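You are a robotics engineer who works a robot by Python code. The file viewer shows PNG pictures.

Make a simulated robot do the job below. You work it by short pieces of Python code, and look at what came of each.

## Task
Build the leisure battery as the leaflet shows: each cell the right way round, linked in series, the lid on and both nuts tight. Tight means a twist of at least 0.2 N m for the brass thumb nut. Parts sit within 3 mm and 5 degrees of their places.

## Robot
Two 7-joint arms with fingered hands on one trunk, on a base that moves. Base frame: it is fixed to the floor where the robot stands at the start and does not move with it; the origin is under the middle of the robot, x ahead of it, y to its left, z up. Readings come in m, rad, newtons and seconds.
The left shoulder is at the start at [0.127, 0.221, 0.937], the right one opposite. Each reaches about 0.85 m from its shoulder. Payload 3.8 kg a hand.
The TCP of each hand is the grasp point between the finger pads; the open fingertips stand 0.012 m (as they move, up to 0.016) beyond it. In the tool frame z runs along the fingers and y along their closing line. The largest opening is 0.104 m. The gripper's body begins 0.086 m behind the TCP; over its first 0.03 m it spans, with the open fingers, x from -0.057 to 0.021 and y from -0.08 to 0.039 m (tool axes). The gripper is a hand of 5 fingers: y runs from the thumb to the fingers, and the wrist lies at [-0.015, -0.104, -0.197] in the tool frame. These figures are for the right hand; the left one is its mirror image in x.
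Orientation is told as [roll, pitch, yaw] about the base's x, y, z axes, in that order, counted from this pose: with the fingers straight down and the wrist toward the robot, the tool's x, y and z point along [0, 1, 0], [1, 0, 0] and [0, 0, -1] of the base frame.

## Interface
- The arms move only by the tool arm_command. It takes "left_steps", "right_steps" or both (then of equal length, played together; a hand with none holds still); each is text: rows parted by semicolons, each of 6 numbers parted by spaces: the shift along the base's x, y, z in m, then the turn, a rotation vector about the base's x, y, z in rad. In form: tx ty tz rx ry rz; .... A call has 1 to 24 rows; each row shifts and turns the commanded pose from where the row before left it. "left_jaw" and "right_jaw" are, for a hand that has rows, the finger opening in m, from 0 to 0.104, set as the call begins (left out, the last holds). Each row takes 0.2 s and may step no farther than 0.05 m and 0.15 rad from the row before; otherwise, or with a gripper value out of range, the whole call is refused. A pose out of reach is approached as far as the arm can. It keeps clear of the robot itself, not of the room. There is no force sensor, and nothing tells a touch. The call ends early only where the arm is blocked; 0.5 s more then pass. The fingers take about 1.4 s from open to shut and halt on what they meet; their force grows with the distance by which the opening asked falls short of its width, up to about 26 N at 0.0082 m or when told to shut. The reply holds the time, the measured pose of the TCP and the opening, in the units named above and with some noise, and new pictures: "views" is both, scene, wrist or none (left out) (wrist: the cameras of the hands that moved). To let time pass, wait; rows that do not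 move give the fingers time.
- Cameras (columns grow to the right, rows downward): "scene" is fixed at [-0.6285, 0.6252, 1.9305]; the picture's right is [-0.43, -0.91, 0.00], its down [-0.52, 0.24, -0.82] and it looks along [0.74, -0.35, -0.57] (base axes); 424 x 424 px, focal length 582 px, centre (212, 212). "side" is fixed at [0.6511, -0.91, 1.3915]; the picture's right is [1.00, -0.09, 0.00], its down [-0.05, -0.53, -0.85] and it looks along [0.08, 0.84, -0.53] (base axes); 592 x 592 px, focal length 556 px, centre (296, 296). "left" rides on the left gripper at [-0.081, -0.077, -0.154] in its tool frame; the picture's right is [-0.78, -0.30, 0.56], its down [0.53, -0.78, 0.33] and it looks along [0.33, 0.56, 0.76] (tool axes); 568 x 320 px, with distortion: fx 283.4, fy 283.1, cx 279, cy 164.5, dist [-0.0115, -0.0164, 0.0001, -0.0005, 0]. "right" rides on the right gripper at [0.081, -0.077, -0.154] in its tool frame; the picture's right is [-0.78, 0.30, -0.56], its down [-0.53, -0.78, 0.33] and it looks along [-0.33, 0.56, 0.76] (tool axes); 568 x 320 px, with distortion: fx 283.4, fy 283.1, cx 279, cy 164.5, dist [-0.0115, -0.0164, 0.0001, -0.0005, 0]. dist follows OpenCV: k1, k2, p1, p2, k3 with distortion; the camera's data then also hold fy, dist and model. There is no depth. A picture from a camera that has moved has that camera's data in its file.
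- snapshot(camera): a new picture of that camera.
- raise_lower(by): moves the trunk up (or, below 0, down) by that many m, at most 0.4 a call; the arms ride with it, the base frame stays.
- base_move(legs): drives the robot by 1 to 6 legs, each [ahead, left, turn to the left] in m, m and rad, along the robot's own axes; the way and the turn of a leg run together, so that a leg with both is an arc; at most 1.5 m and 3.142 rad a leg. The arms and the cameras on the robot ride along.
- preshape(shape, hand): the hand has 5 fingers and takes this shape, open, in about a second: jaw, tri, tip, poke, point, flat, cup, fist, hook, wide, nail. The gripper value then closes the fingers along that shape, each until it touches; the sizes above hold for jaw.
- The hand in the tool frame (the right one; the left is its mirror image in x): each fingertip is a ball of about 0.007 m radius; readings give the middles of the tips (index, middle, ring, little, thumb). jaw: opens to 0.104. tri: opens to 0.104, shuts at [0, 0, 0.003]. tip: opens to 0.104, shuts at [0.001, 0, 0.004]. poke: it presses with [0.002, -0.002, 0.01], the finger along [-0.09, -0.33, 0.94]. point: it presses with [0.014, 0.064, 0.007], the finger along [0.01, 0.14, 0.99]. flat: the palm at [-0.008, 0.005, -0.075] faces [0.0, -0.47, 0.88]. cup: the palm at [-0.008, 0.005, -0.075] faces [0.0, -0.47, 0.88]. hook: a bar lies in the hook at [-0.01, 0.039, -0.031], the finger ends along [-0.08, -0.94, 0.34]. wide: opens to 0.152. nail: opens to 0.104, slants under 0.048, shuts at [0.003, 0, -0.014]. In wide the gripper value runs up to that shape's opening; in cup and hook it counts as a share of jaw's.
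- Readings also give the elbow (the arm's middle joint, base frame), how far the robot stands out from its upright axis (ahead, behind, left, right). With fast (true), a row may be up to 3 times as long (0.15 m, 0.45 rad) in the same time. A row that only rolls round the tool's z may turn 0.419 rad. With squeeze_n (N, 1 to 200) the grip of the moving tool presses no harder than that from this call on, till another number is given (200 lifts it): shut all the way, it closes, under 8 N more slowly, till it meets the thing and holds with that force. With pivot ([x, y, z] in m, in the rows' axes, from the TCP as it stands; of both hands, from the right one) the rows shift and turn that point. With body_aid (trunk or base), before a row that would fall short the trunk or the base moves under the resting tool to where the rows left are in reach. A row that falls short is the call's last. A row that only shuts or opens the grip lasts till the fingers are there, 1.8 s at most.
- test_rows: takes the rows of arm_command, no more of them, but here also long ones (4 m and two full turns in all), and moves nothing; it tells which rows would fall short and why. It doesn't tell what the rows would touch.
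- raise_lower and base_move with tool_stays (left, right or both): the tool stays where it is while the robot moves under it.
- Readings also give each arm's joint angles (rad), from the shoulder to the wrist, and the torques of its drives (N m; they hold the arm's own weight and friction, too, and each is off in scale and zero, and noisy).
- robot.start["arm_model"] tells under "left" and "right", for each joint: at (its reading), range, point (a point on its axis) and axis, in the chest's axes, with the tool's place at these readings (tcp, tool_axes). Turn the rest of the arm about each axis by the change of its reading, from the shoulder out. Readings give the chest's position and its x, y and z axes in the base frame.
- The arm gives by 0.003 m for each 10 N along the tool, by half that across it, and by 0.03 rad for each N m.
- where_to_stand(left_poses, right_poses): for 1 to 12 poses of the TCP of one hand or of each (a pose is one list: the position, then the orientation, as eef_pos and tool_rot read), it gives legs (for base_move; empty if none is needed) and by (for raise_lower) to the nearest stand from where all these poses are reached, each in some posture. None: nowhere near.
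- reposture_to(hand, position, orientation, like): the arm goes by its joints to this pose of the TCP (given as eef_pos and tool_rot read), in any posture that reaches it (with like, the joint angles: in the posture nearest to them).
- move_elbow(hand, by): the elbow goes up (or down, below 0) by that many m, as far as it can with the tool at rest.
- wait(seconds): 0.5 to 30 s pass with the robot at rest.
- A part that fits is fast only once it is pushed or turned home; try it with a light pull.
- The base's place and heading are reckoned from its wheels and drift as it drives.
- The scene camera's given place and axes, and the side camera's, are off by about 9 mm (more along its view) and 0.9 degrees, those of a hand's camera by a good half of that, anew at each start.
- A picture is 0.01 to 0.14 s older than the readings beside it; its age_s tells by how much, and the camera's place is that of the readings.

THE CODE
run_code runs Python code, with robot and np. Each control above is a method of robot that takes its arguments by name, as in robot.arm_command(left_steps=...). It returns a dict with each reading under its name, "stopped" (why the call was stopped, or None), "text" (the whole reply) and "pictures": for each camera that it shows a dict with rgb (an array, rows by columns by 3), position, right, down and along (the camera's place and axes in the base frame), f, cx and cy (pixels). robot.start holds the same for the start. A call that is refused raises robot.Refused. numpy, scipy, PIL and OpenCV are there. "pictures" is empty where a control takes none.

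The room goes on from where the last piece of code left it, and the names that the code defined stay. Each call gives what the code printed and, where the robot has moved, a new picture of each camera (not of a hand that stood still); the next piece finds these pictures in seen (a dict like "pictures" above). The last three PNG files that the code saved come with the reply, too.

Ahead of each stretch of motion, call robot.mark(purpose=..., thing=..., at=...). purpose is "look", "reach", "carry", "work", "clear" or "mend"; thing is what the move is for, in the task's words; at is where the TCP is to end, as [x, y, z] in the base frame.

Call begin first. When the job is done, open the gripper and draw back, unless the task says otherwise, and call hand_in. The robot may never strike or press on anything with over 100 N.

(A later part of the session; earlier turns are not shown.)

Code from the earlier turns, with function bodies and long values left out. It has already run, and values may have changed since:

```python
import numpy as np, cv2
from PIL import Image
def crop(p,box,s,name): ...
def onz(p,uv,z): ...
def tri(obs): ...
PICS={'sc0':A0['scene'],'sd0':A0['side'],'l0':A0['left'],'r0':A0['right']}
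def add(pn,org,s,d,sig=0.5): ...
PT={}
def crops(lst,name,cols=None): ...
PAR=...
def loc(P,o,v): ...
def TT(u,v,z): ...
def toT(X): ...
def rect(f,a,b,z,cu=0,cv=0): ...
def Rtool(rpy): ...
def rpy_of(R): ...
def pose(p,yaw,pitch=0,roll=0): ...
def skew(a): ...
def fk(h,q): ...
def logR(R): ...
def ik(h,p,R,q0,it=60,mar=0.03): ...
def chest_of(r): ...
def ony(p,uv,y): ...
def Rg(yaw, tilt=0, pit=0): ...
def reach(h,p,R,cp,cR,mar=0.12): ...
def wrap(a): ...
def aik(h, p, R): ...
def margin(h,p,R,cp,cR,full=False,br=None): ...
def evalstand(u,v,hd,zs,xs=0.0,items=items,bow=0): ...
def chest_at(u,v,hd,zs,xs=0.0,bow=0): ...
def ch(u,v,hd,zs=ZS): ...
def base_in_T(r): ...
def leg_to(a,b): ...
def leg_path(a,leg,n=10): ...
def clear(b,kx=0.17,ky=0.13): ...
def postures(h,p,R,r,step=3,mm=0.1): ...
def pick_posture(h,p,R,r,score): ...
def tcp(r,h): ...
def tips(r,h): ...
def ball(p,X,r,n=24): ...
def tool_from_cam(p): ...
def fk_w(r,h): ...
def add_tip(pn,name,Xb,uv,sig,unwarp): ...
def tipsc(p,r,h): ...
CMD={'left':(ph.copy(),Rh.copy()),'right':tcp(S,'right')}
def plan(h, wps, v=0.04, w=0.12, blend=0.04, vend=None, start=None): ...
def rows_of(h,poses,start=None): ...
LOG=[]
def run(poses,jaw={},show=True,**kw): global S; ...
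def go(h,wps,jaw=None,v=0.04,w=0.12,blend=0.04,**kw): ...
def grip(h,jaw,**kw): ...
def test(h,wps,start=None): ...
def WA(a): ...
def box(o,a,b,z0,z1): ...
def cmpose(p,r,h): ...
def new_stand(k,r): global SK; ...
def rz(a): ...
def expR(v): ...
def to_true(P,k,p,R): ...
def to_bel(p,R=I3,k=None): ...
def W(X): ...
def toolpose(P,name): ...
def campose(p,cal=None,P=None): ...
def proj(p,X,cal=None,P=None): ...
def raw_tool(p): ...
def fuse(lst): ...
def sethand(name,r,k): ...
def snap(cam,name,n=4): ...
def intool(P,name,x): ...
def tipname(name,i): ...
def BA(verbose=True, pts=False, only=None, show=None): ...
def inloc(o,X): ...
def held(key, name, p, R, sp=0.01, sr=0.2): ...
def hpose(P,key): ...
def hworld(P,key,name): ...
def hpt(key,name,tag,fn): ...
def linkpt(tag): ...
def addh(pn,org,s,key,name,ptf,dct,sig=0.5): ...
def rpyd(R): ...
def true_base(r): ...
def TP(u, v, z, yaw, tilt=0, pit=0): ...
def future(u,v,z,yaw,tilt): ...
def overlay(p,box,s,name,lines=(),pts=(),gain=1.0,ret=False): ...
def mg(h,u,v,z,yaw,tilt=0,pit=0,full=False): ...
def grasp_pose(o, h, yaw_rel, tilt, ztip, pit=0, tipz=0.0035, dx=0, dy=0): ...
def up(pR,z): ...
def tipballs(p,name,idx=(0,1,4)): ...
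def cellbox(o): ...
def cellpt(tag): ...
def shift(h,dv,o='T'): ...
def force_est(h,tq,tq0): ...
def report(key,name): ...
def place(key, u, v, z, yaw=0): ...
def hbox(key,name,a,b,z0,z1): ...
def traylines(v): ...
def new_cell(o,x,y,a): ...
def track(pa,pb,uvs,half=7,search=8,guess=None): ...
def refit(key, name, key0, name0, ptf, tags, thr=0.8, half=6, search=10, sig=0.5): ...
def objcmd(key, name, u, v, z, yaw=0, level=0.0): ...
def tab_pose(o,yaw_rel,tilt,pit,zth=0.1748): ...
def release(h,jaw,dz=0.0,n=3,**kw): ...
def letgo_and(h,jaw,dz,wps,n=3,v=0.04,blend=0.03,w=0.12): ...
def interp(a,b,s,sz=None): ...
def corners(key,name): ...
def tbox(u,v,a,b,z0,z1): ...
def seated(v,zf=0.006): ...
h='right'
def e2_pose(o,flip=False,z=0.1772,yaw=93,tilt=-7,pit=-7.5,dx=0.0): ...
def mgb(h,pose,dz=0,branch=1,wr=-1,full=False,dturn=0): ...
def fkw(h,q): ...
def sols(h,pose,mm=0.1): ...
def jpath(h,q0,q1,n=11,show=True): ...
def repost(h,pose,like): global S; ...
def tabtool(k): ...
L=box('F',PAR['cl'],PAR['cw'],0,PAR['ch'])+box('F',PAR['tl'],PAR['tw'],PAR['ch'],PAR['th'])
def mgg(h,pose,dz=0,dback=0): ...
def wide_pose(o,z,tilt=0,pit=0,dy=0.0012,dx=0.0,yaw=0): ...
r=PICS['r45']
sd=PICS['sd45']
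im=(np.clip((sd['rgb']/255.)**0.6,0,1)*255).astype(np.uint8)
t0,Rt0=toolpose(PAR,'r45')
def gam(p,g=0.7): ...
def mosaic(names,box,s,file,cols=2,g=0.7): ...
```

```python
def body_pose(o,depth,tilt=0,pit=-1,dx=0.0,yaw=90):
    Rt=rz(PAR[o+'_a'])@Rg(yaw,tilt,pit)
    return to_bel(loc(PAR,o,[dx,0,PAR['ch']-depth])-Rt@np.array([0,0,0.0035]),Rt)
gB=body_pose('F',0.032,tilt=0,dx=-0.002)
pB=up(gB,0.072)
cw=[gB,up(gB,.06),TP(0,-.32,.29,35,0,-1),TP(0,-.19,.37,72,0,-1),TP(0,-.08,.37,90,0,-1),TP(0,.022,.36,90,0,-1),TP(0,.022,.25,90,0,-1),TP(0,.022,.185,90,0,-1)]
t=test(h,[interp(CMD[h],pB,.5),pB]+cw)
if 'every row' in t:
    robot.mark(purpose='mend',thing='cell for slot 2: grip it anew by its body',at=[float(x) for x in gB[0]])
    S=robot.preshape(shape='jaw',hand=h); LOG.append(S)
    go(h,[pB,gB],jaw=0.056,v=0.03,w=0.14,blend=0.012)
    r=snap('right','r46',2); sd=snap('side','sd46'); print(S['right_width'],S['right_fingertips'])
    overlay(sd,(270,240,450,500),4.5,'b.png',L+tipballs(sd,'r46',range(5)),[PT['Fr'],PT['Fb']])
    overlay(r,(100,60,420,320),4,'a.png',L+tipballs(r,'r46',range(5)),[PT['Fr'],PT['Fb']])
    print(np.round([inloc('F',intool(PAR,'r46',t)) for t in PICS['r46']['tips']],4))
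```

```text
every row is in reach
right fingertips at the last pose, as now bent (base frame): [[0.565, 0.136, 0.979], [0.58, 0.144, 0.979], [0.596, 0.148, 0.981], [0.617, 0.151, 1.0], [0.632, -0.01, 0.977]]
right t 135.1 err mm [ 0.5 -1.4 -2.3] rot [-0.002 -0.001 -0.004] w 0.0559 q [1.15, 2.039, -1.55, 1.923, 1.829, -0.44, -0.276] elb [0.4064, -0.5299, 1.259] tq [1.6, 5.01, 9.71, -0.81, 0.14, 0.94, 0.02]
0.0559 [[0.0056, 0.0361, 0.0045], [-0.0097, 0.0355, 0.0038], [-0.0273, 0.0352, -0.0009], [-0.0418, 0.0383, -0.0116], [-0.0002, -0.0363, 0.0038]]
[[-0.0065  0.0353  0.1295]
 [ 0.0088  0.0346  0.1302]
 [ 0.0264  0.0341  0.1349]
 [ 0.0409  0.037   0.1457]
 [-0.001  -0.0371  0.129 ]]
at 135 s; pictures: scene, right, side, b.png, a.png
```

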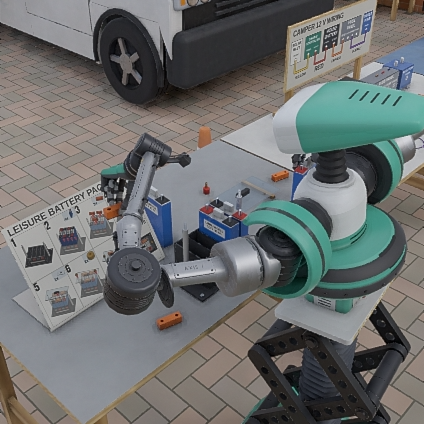

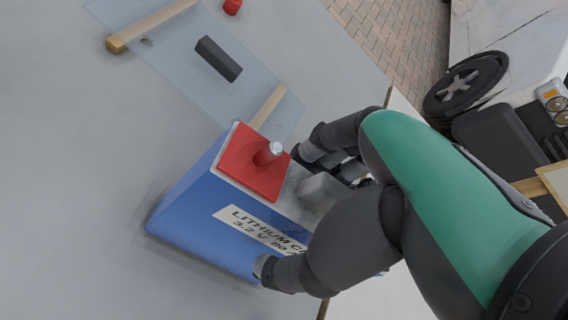

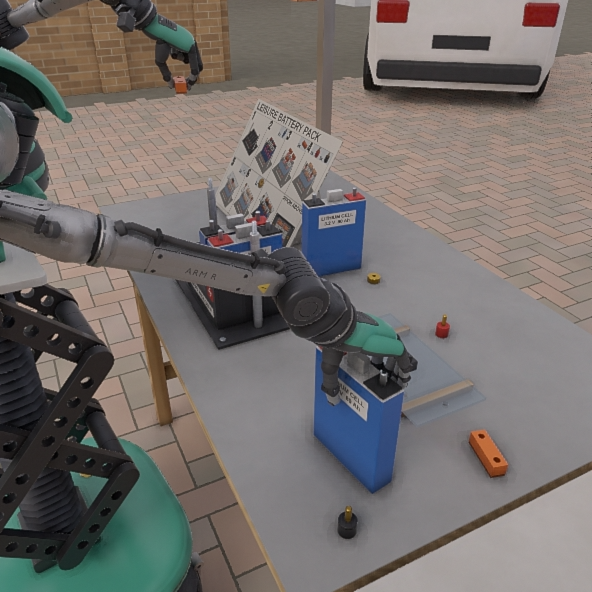

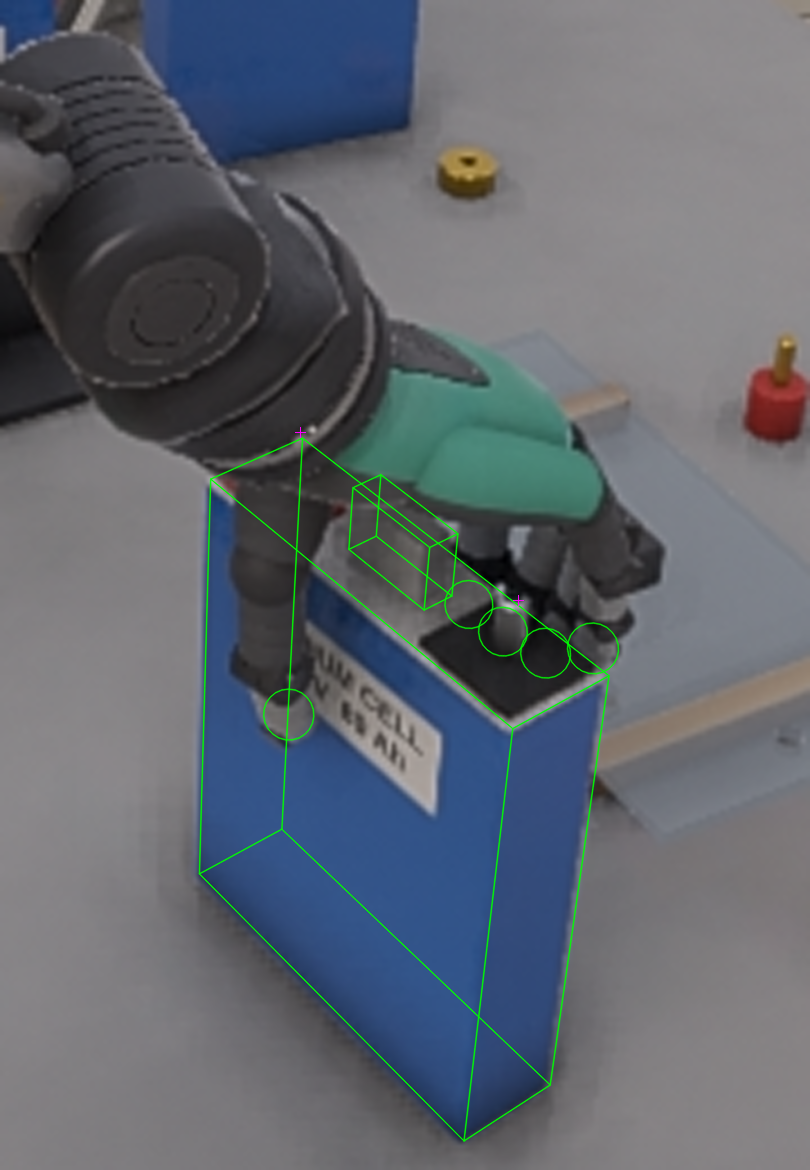

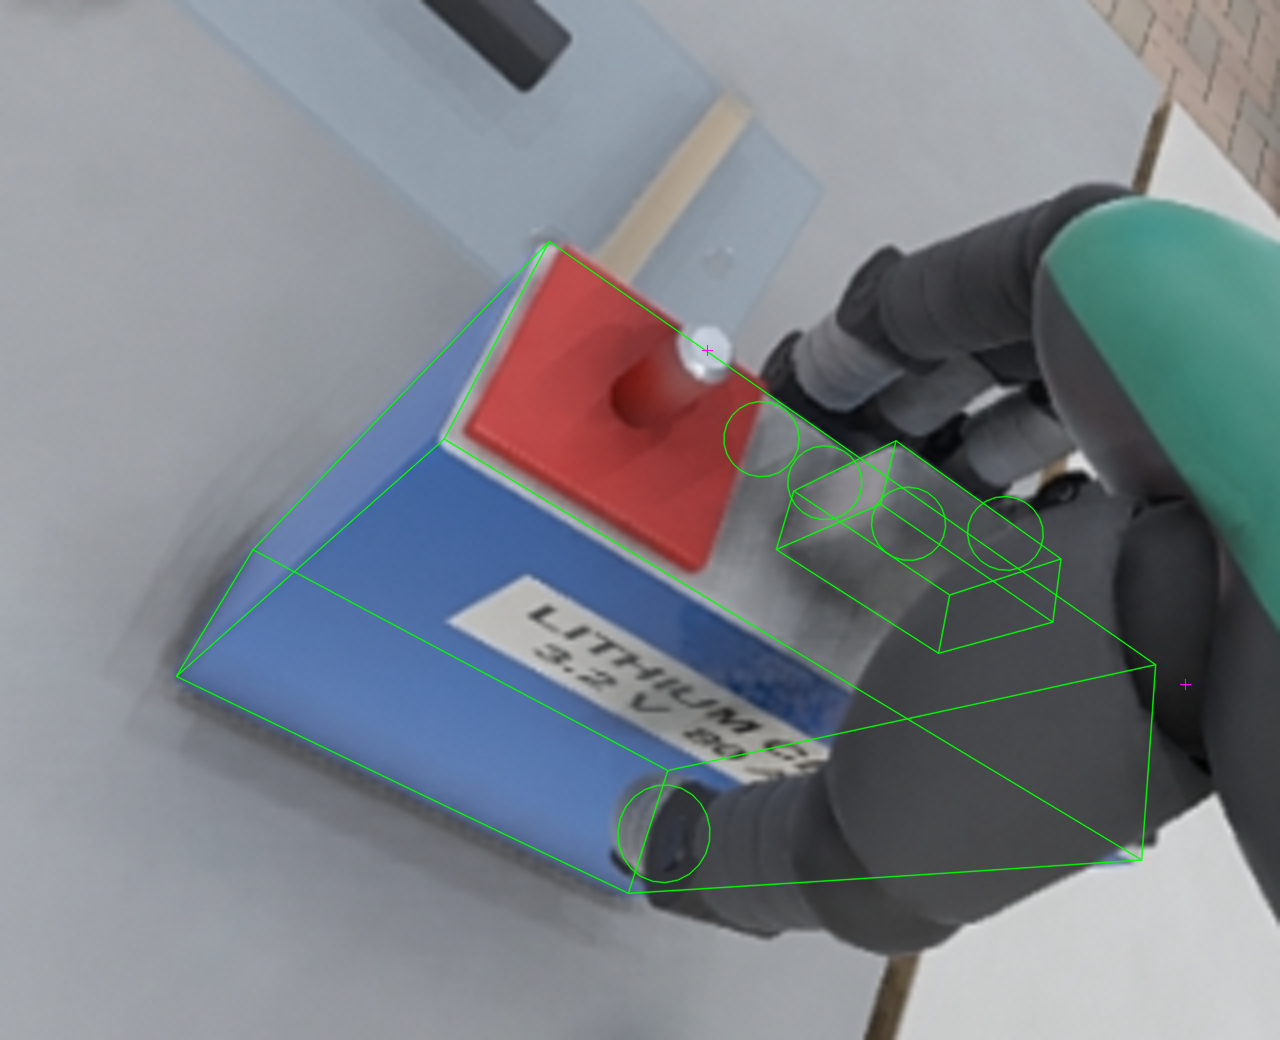

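```python
c=shift(h,[0,0.0008,0],'F')
run({h:[c]*6},{h:0.0})
r=snap('right','r47',2); print(S['right_width'],S['right_fingertips'])
overlay(r,(100,60,420,320),4,'a.png',L+tipballs(r,'r47',range(5)),[PT['Fr'],PT['Fb']])
crop(r,(130,100,350,300),6,'b.png')
print(np.round([inloc('F',intool(PAR,'r47',t)) for t in PICS['r47']['tips']],4))
```

```text
right t 137.3 err mm [ 0.6  0.1 -2.2] rot [-0.001 -0.     0.007] w 0.0241 q [1.155, 2.032, -1.548, 1.915, 1.84, -0.45, -0.295] elb [0.4086, -0.5326, 1.2576] tq [1.76, 5.14, 8.83, -1.98, 0.34, 0.46, 0.05]
0.0241 [[0.0047, 0.0206, 0.0044], [-0.0116, 0.0201, 0.0038], [-0.027, 0.0202, 0.0002], [-0.0433, 0.0205, -0.0118], [-0.0004, -0.0249, 0.0033]]
[[-0.0065  0.0219  0.129 ]
 [ 0.0098  0.0215  0.1297]
 [ 0.0252  0.0216  0.1333]
 [ 0.0415  0.0218  0.1453]
 [-0.001  -0.0236  0.1294]]
at 137 s; pictures: scene, right, side, a.png, b.png
```

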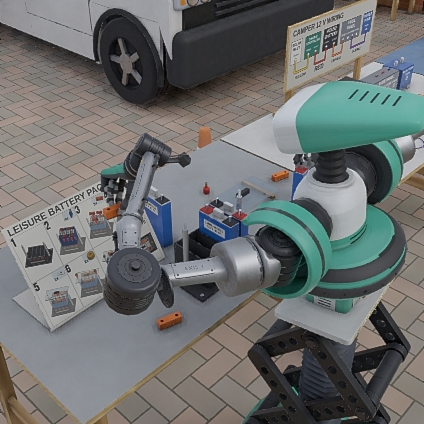

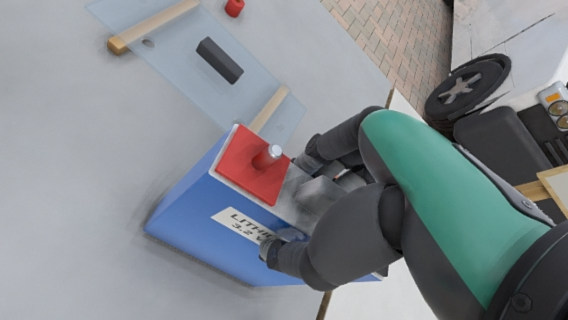

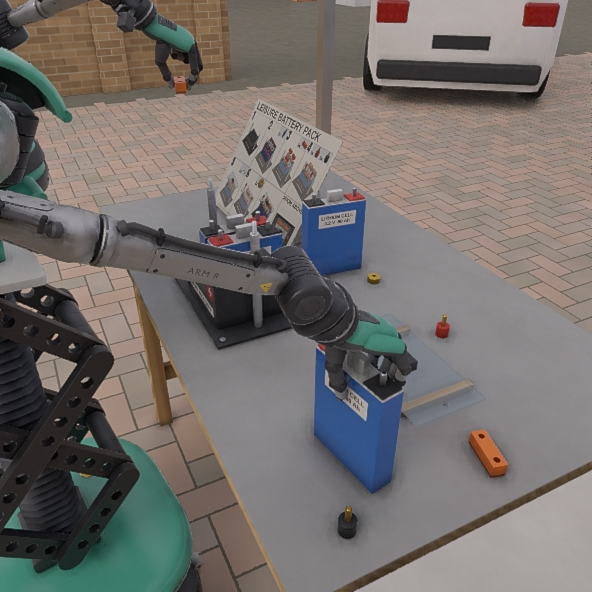

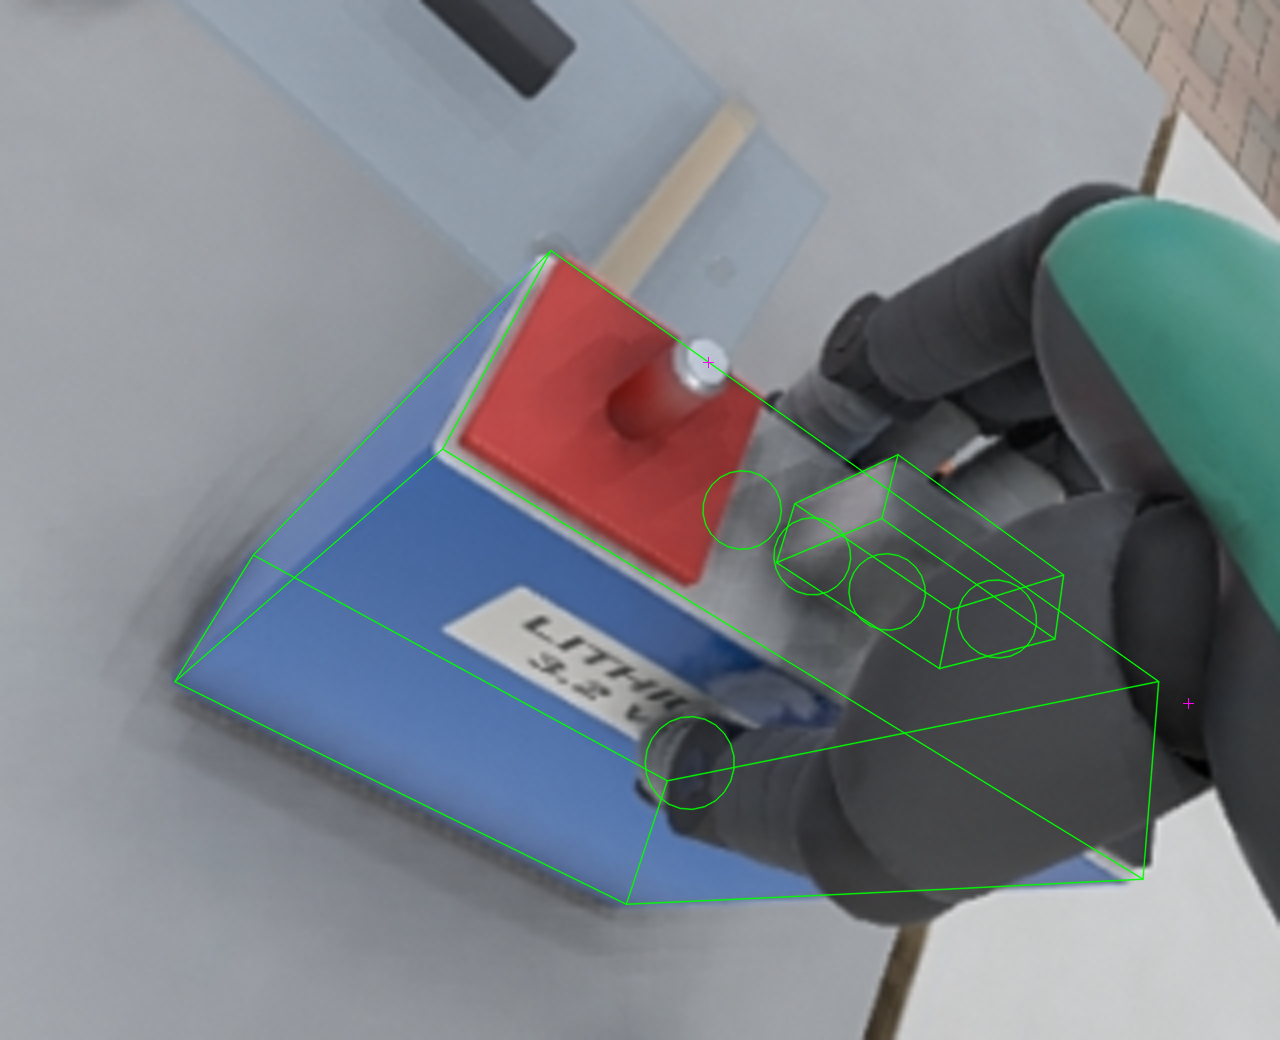

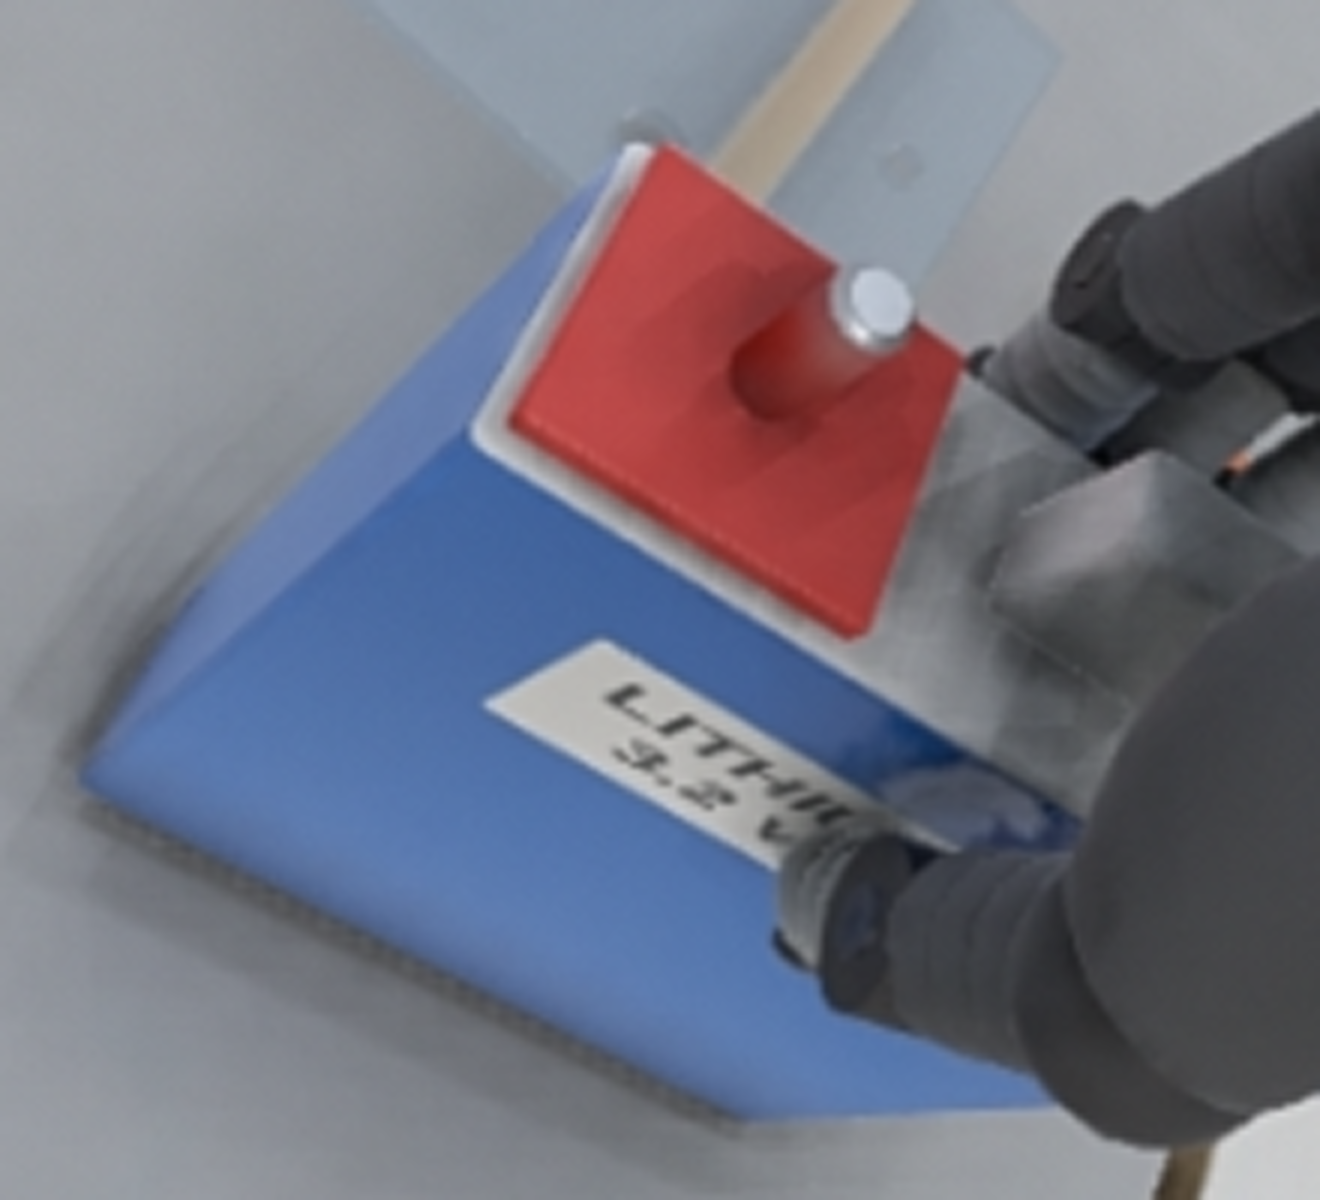

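```python
held('hF','r47',loc(PAR,'F',[0,0,0]),rz(PAR['F_a']))
addh('r47',(130,100),6,'hF','r47',cellpt,{'b':(880,302),'tmp':(632,140),'tmm':(468,438),'omm':(78,782),'opm':(748,1120),'Lmm':(603,638),'lmm':(483,705),'Pmm':(510,420),'qmm':(864,638),'qmp':(965,368),'Pmp':(662,140)})
BA(only=['r47'],show=['hF@']); report('hF','r47'); tabtool('hF')
TAGS=['b','tmm','omm','opm','Lmm','lmm','Pmm','qmm','Pmp']
robot.mark(purpose='carry',thing='cell for slot 2',at=[float(x) for x in cw[-1][0]])
a=CMD[h]
run({h:[up(a,z) for z in(.003,.008,.015,.023,.030,.034)]})
r=snap('right','r48',2)
refit('hF1','r48','hF','r47',cellpt,TAGS,search=14); report('hF1','r48'); tabtool('hF1'); print(S['right_fingertips'])
crop(r,(130,100,350,300),6,'b.png')
```

```text
hF@0 -0.0009(0.0004); hF@1 -0.0008(0.0004); hF@2 0.0006(0.0006); hF@3 0.0069(0.0027); hF@4 -0.0001(0.0025); hF@5 -0.0053(0.0040)
res r47 hF_r47_b [-1.531   1.5607]
res r47 hF_r47_Pmm [ 0.9697 -1.0367]
rms 1.5218772963554268
obj in T [-0.0041 -0.4532  0.0006] rpy in T [  0.3978  -0.0067 -81.2095]
tips in obj
 [[-0.0057  0.0235  0.1282]
 [ 0.0106  0.0232  0.1289]
 [-0.     -0.0219  0.129 ]]
hF tab in tool [ -0.8  -2.5 -44.6] rel [0.5 0.1 0.7]
right t 139.7 err mm [ 0.1  1.1 -0.8] rot [-0.     0.003 -0.001] w 0.0208 q [1.199, 2.087, -1.487, 1.96, 1.826, -0.546, -0.253] elb [0.3916, -0.5356, 1.2614] tq [6.76, 6.68, 18.29, -1.98, 0.95, 2.51, 0.01]
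{'b': ([-1.9, -1.9], 0.93), 'tmm': ([-1.1, -3.7], 0.99), 'omm': ([0.9, -3.0], 0.83), 'opm': ([-10.7, -2.9], 0.76), 'Lmm': ([-2.0, -2.8], 1.0), 'lmm': ([-1.5, -2.7], 1.0), 'Pmm': ([-1.1, -3.5], 0.99), 'qmm': ([-2.8, -2.1], 0.99), 'Pmp': ([0.1, -1.6], 0.95)}
hF1@0 0.0001(0.0005); hF1@1 0.0012(0.0006); hF1@2 0.0004(0.0008); hF1@3 0.0092(0.0033); hF1@4 -0.0064(0.0028); hF1@5 -0.0260(0.0075)
res r48 hF1_r48_b [-0.917   0.9453]
res r48 hF1_r48_Pmm [ 0.5843 -1.1951]
res r48 hF1_r48_qmm [ 1.4364 -0.3299]
rms 1.239333661934041
obj in T [-0.0037 -0.4518  0.0363] rpy in T [  0.9341  -0.2661 -83.1374]
tips in obj
 [[-0.0066  0.0226  0.1275]
 [ 0.0108  0.0234  0.1282]
 [-0.0006 -0.0216  0.1289]]
hF1 tab in tool [  0.3  -2.9 -44.9] rel [-0.  -0.3  2.2]
[[0.0058, 0.0199, 0.0046], [-0.0116, 0.0201, 0.0038], [-0.027, 0.0202, 0.0002], [-0.0423, 0.0182, -0.0119], [0.0015, -0.0245, 0.0032]]
at 140 s; pictures: scene, right, side, b.png
```

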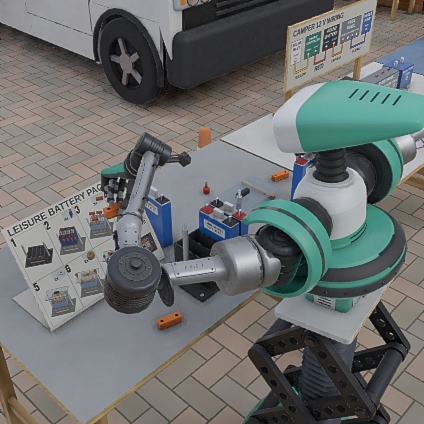

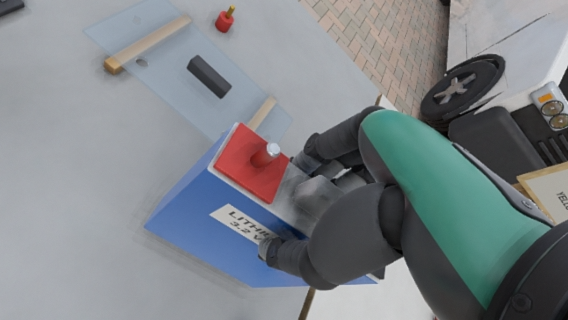

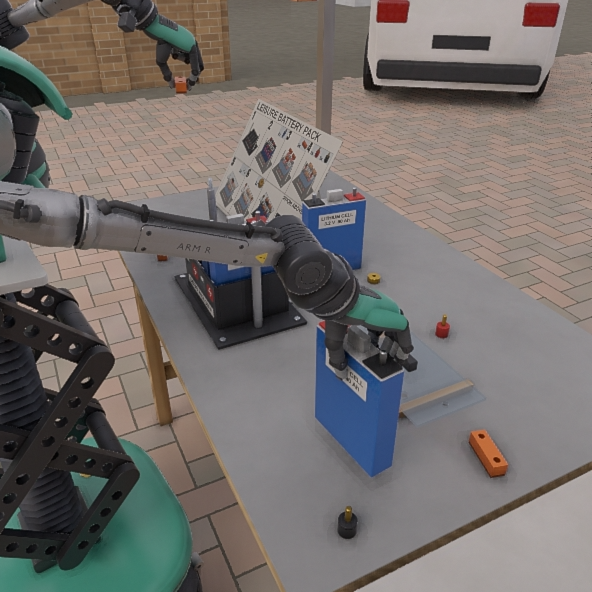

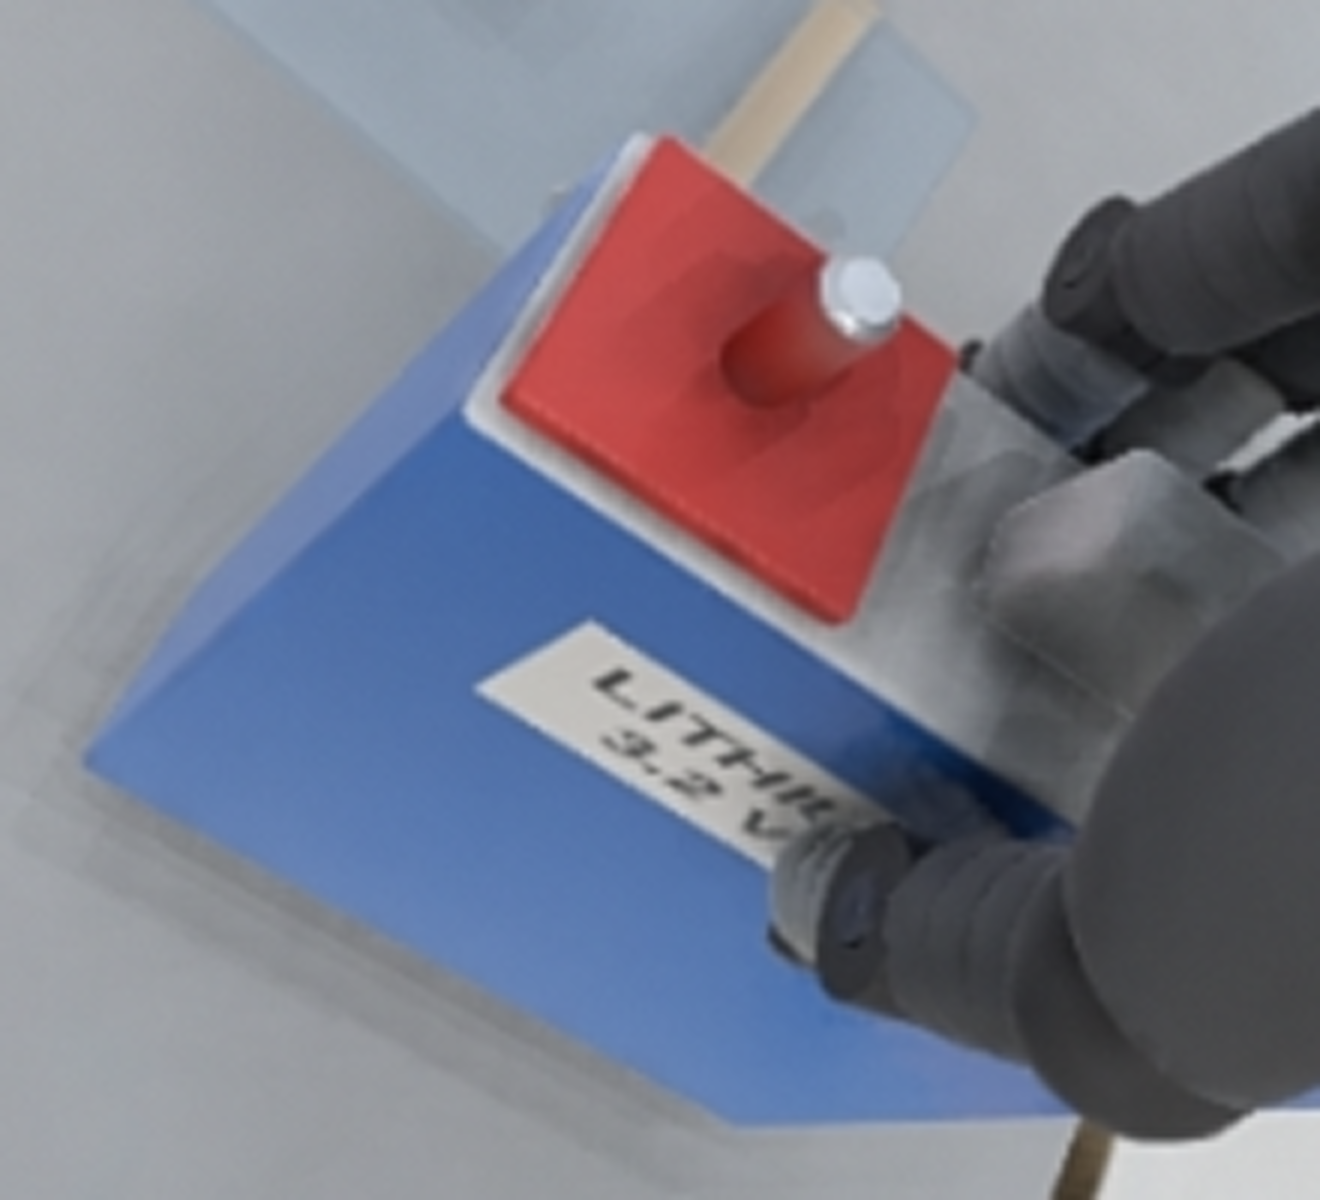

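```python
k='hF1'
wps=[place(k,-.003,-.445,.085,-80),place(k,0,-.32,.185,-50),place(k,0,-.205,.243,-15),place(k,0,-.08,.243,0),place(k,0,.029,.238,0),place(k,0,.0225,.114,0)]
ps=plan(h,wps,v=0.036,w=0.13,blend=0.035); print(len(ps))
po,Ro=hpose(PAR,k)
def cellcorn(pose):
    p=pose[0]+pose[1]@po-[PAR['S2_x'],PAR['S2_y'],0]; R=pose[1]@Ro
    return np.array([toT(p+R@[sx*PAR['cl'],sy*PAR['cw'],0]) for sx in(-1,1) for sy in(-1,1)])
for p in ps[::2]: c=cellcorn(p); print(np.round([c[:,1].min(),c[:,1].max(),c[:,2].min()],3),end=' ')
t=test(h,ps[:24])
if 'every row' in t:
    run({h:ps})
    r=snap('right','r49',2); sd=snap('side','sd49')
    refit('hF2','r49','hF1','r48',cellpt,TAGS,search=14); report('hF2','r49'); tabtool('hF2'); corners('hF2','r49')
    LL=hbox('hF2','r49',PAR['cl'],PAR['cw'],0,PAR['ch'])+traylines(.022)
    overlay(r,(40,60,360,320),4,'a.png',LL,[PT[n] for n in('pL','pR','sL','sR','bFL','bFR')])
    overlay(sd,(160,110,330,350),5,'b.png',LL,[PT[n] for n in('pL','pR','sL','sR','bFL','bFR')])
```

```text
23
[-0.516 -0.384  0.047] [-0.494 -0.361  0.097] [-0.439 -0.309  0.142] [-0.381 -0.26   0.183] [-0.323 -0.22   0.209] [-0.263 -0.185  0.233] [-0.19  -0.134  0.243] [-0.111 -0.073  0.243] [-0.039 -0.004  0.241] [0.009 0.044 0.217] [0.007 0.042 0.149] [0.006 0.04  0.114] every row is in reach
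right fingertips at the last pose, as now bent (base frame): [[0.585, 0.084, 1.022], [0.601, 0.091, 1.023], [0.615, 0.098, 1.027], [0.629, 0.103, 1.039], [0.608, 0.045, 1.024]]
right t 145.4 err mm [ 0.7 -0.1 -0.4] rot [ 0.001  0.001 -0.001] w 0.0208 q [1.309, 0.925, -1.122, 2.009, 1.728, -1.222, -0.447] elb [0.6192, -0.3407, 1.1491] tq [18.44, 0.32, 17.81, 0.73, 1.97, 2.17, 0.05]
{'b': ([-2.7, -0.5], 0.77), 'tmm': ([-1.7, -2.3], 0.93), 'omm': ([-5.1, -6.1], 0.4), 'Lmm': ([-1.9, -1.9], 0.96), 'lmm': ([-1.4, -1.9], 0.93), 'Pmm': ([-1.8, -2.3], 0.96), 'qmm': ([-3.2, -1.3], 0.98), 'Pmp': ([-0.7, -0.5], 0.98)}
hF2@0 0.0005(0.0012); hF2@1 0.0023(0.0012); hF2@2 -0.0030(0.0009); hF2@3 0.0120(0.0075); hF2@4 -0.0053(0.0071); hF2@5 -0.0306(0.0084)
rms 0.9040022908280834
obj in T [0.0008 0.0249 0.1115] rpy in T [ 0.7271 -0.2728 -1.7878]
tips in obj
 [[-0.0085  0.0214  0.1298]
 [ 0.0103  0.0231  0.131 ]
 [-0.0002 -0.0224  0.1326]]
hF2 tab in tool [  0.7  -2.8 -41.8] rel [-0.7 -0.6  3.9]
-1 1 [-0.0629  0.0442  0.1114]
-1 -1 [-0.0639  0.0096  0.111 ]
1 1 [0.0656 0.0402 0.112 ]
1 -1 [0.0645 0.0055 0.1116]
tab [-0.0001  0.0226  0.2885]
at 145 s; pictures: scene, right, side, a.png, b.png
```

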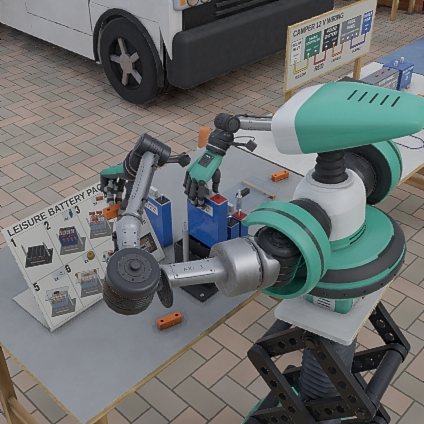

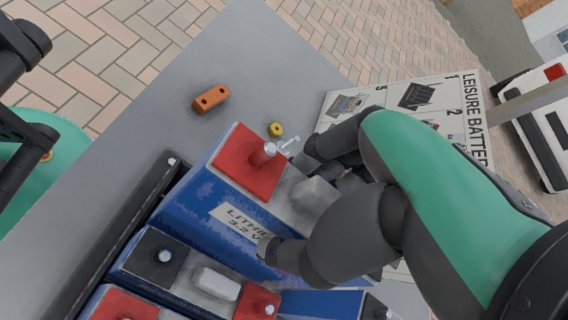

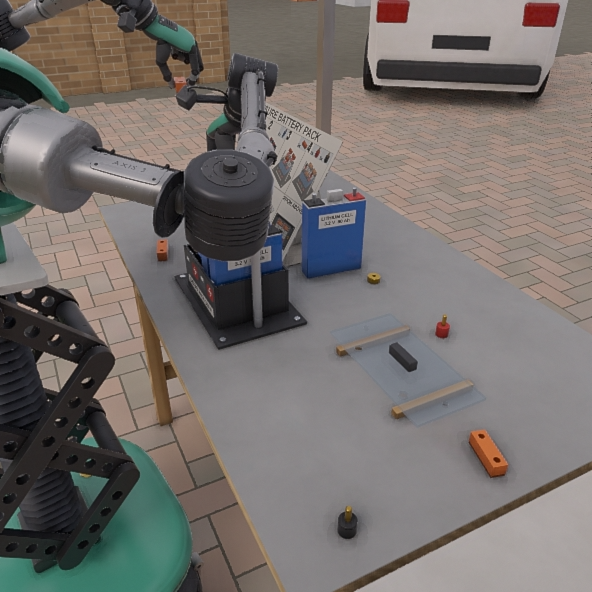

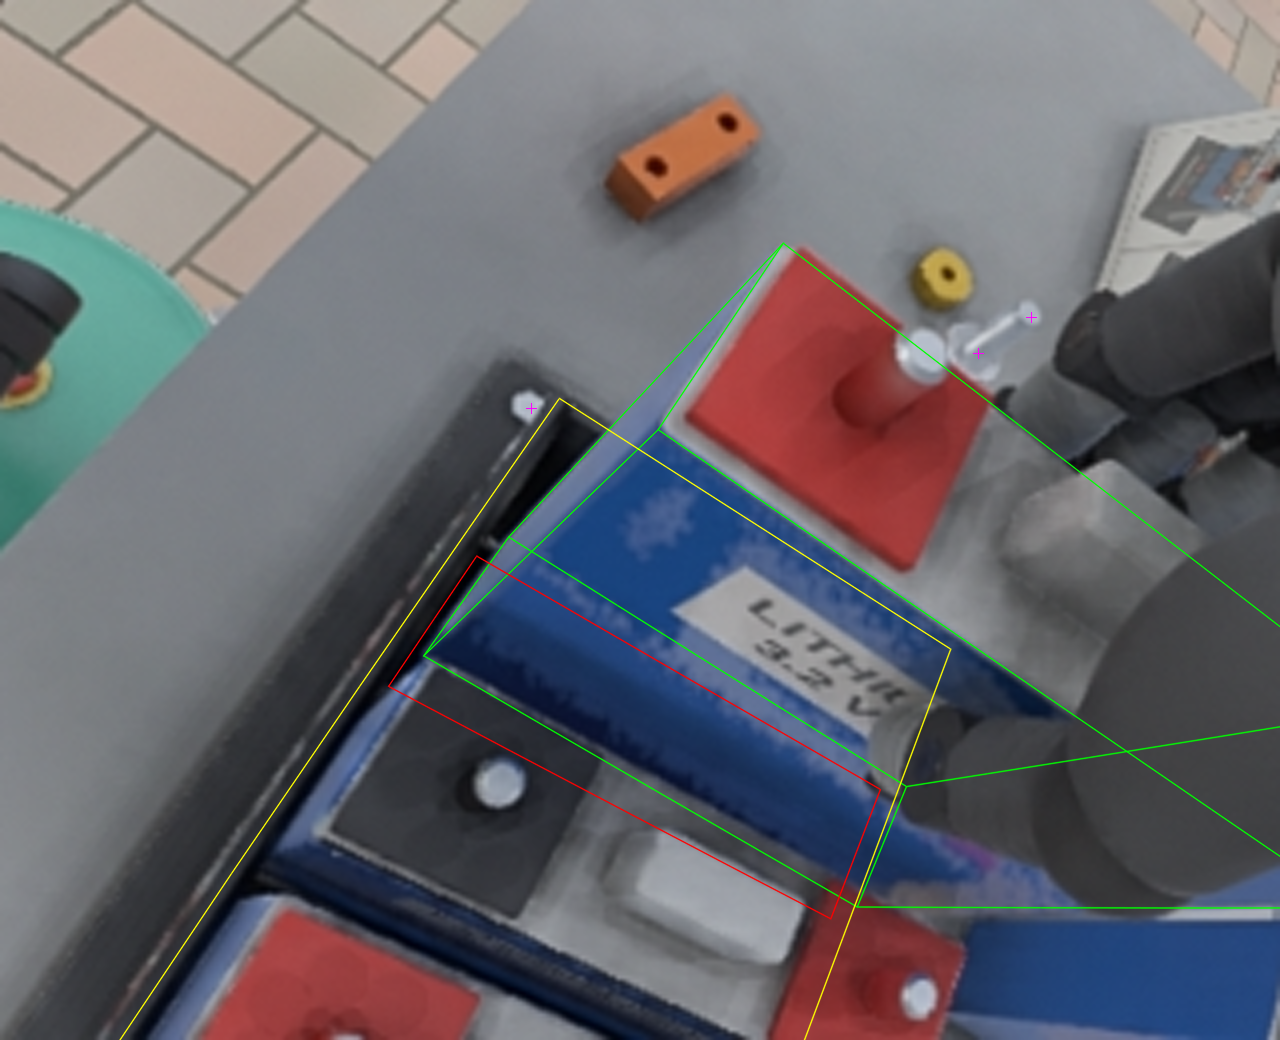

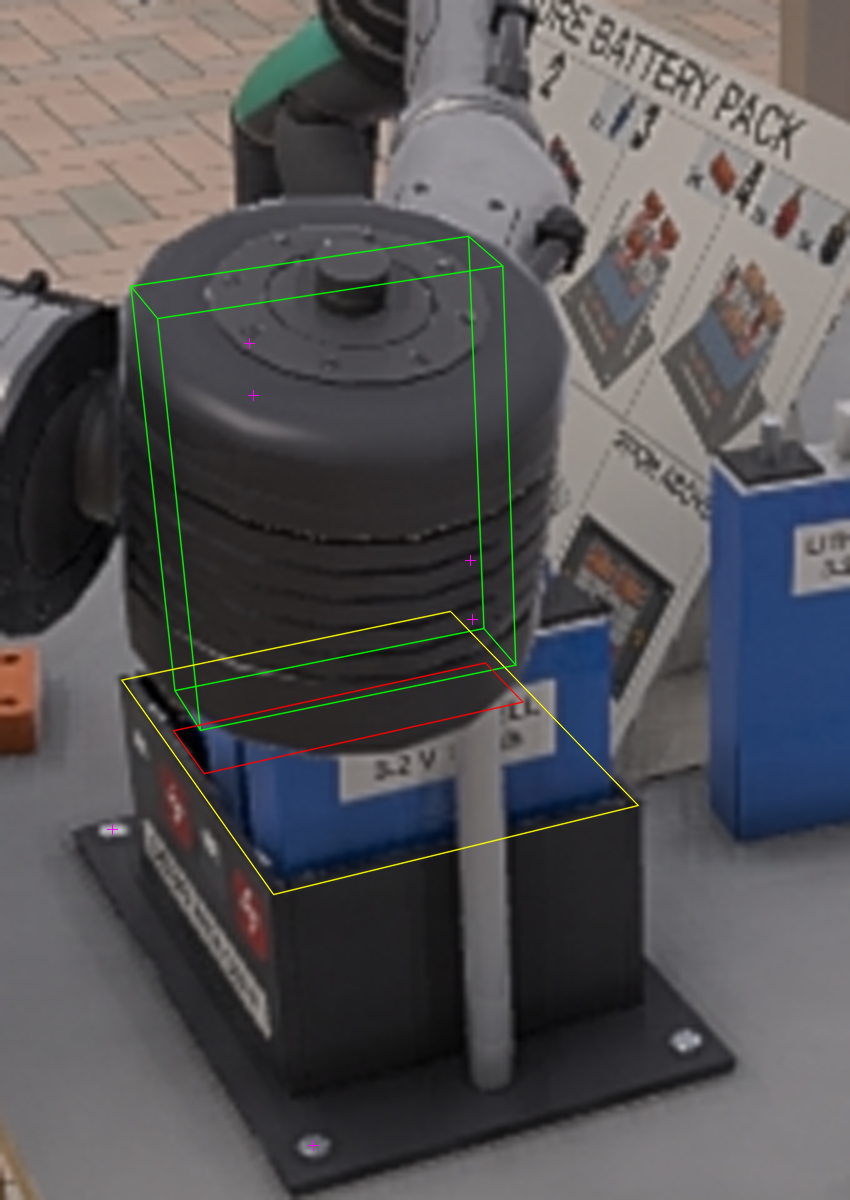

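```python
addh('r49',(40,60),4,'hF2','r49',cellpt,{'omm':(424,657),'b':(921,352)},0.6)
add('r49',(40,60),4,{'bFL':(527,405),'pL':(1028,314),'sL':(974,351)})
BA(only=['r49'],show=['hF2@']); report('hF2','r49'); corners('hF2','r49')
sc=snap('scene','sc49',6)
LL=hbox('hF2','r49',PAR['cl'],PAR['cw'],0,PAR['ch'])+traylines(.022)
overlay(sc,(170,175,260,285),10,'b.png',LL,[PT[n] for n in('pL','pR','sL','sR','bFL','bFR')],gain=1.5)
overlay(PICS['r49'],(110,130,250,270),8,'a.png',LL,[PT[n] for n in('pL','pR','sL','sR','bFL','bFR')],gain=1.7)
```

```text
hF2@0 0.0008(0.0005); hF2@1 0.0020(0.0007); hF2@2 -0.0028(0.0008); hF2@3 0.0103(0.0037); hF2@4 -0.0073(0.0032); hF2@5 -0.0298(0.0075)
rms 0.8168488142137265
obj in T [0.0022 0.0245 0.1119] rpy in T [ 0.6324 -0.433  -1.7605]
tips in obj
 [[-0.0084  0.0214  0.1295]
 [ 0.0103  0.0231  0.1307]
 [-0.0002 -0.0224  0.1323]]
-1 1 [-0.0615  0.0438  0.1116]
-1 -1 [-0.0625  0.0092  0.1112]
1 1 [0.067  0.0399 0.1125]
1 -1 [0.0659 0.0052 0.1121]
tab [0.0008 0.0226 0.2888]
at 145 s; pictures: b.png, a.png
```

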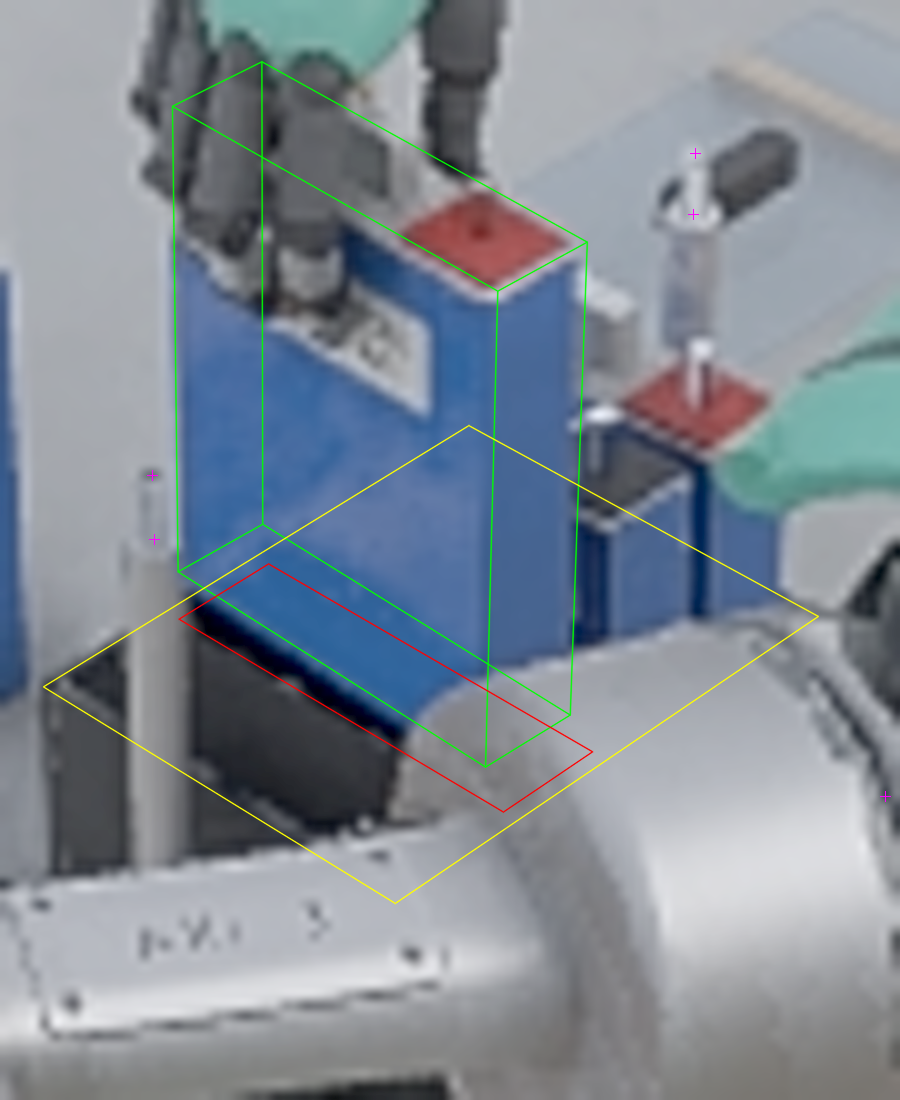

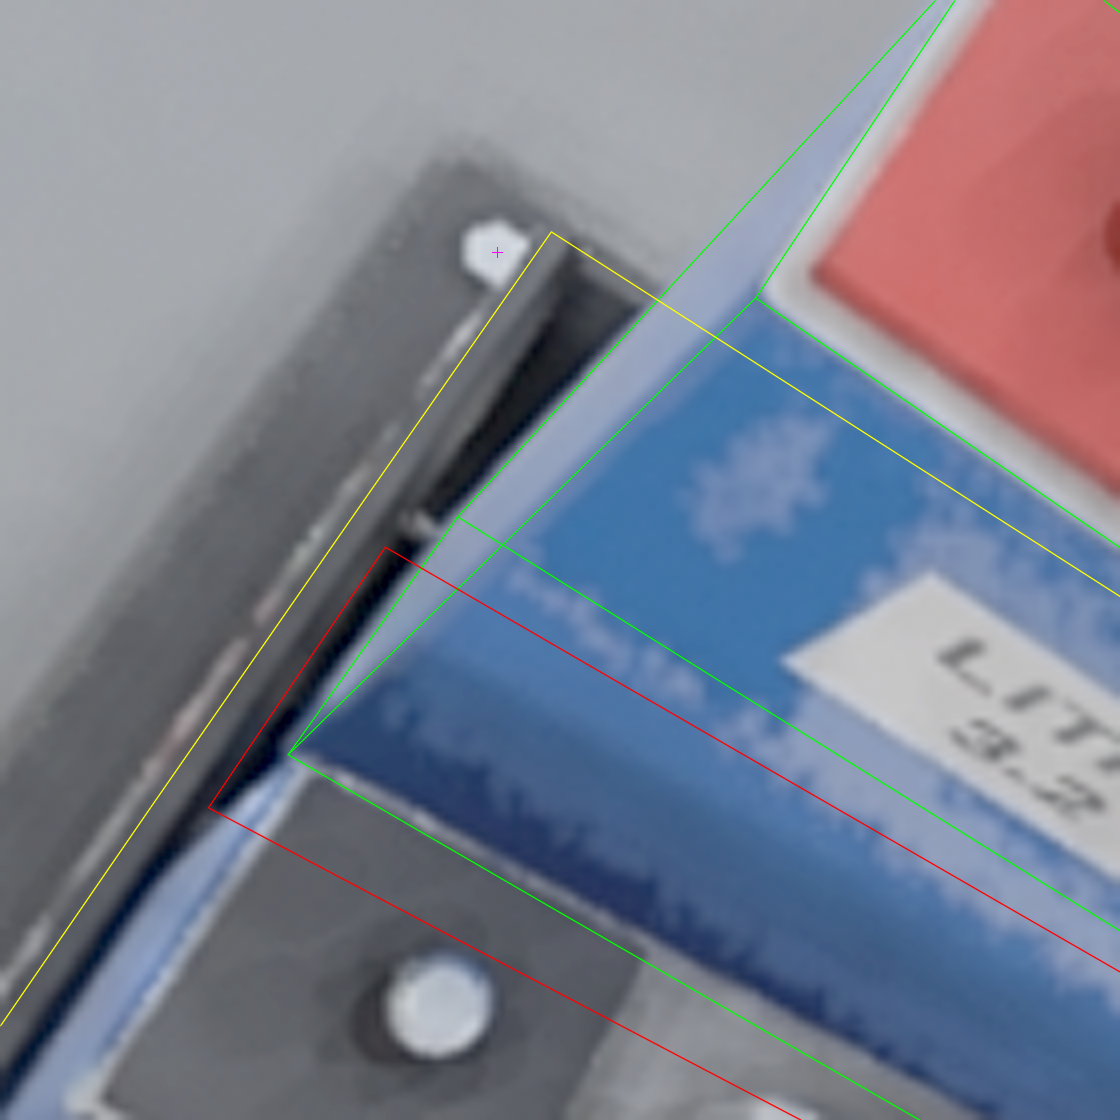

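```python
oc=lambda z: objcmd('hF2','r49',0.0,0.022,z,yaw=0.3,level=1.0)
a=CMD[h]
run({h:[interp(a,oc(.109),.6),oc(.108),oc(.104),oc(.098),oc(.090),oc(.078),oc(.066),oc(.059),oc(.0565)]})
r=snap('right','r50',2)
refit('hF3','r50','hF2','r49',cellpt,['b','tmm','Lmm','lmm','Pmm','qmm','Pmp'],search=14,thr=0.7); report('hF3','r50'); tabtool('hF3'); corners('hF3','r50')
print(toT(intool(PAR,'r50',PICS['r50']['tips'][4])))
LL=hbox('hF3','r50',PAR['cl'],PAR['cw'],0,PAR['ch'])+traylines(.022)
overlay(r,(40,60,360,320),4,'a.png',LL,[PT[n] for n in('pL','pR','sL','sR','bFL','bFR')])
```

```text
right t 147.5 err mm [ 1.2 -0.3  1.6] rot [ 0.002 -0.001  0.003] w 0.0208 q [1.211, 0.922, -1.168, 1.988, 1.67, -1.161, -0.543] elb [0.6158, -0.3402, 1.13] tq [18.36, 0.85, 17.51, 1.94, 1.97, 2.07, 0.08]
{'b': ([-0.5, -0.0], 0.94), 'tmm': ([-0.5, 0.3], 0.99), 'Lmm': ([-0.2, 0.2], 0.96), 'lmm': ([0.2, -0.2], 0.89), 'Pmm': ([-0.5, 0.3], 0.99), 'qmm': ([-0.4, 0.1], 0.99), 'Pmp': ([-0.3, 0.5], 0.97)}
hF3@0 0.0010(0.0011); hF3@1 0.0003(0.0011); hF3@2 -0.0001(0.0008); hF3@3 0.0021(0.0072); hF3@4 -0.0062(0.0063); hF3@5 -0.0017(0.0082)
res r50 hF3_r50_b [-0.0011  1.1153]
res r50 hF3_r50_Pmm [ 0.2836 -1.0945]
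rms 1.0432013401521336
obj in T [0.0006 0.0223 0.0576] rpy in T [ 0.1722 -0.4975  0.4922]
tips in obj
 [[-0.0086  0.0213  0.1297]
 [ 0.0101  0.0231  0.1307]
 [-0.0003 -0.0225  0.1325]]
hF3 tab in tool [  0.9  -2.8 -42. ] rel [-0.7 -1.   4. ]
-1 1 [-0.0638  0.0391  0.0571]
-1 -1 [-0.0635  0.0045  0.057 ]
1 1 [0.0648 0.0402 0.0582]
1 -1 [0.0651 0.0056 0.0581]
tab [-0.0009  0.0218  0.2346]
[-0.0006 -0.0005  0.1901]
at 148 s; pictures: scene, right, side, a.png
```

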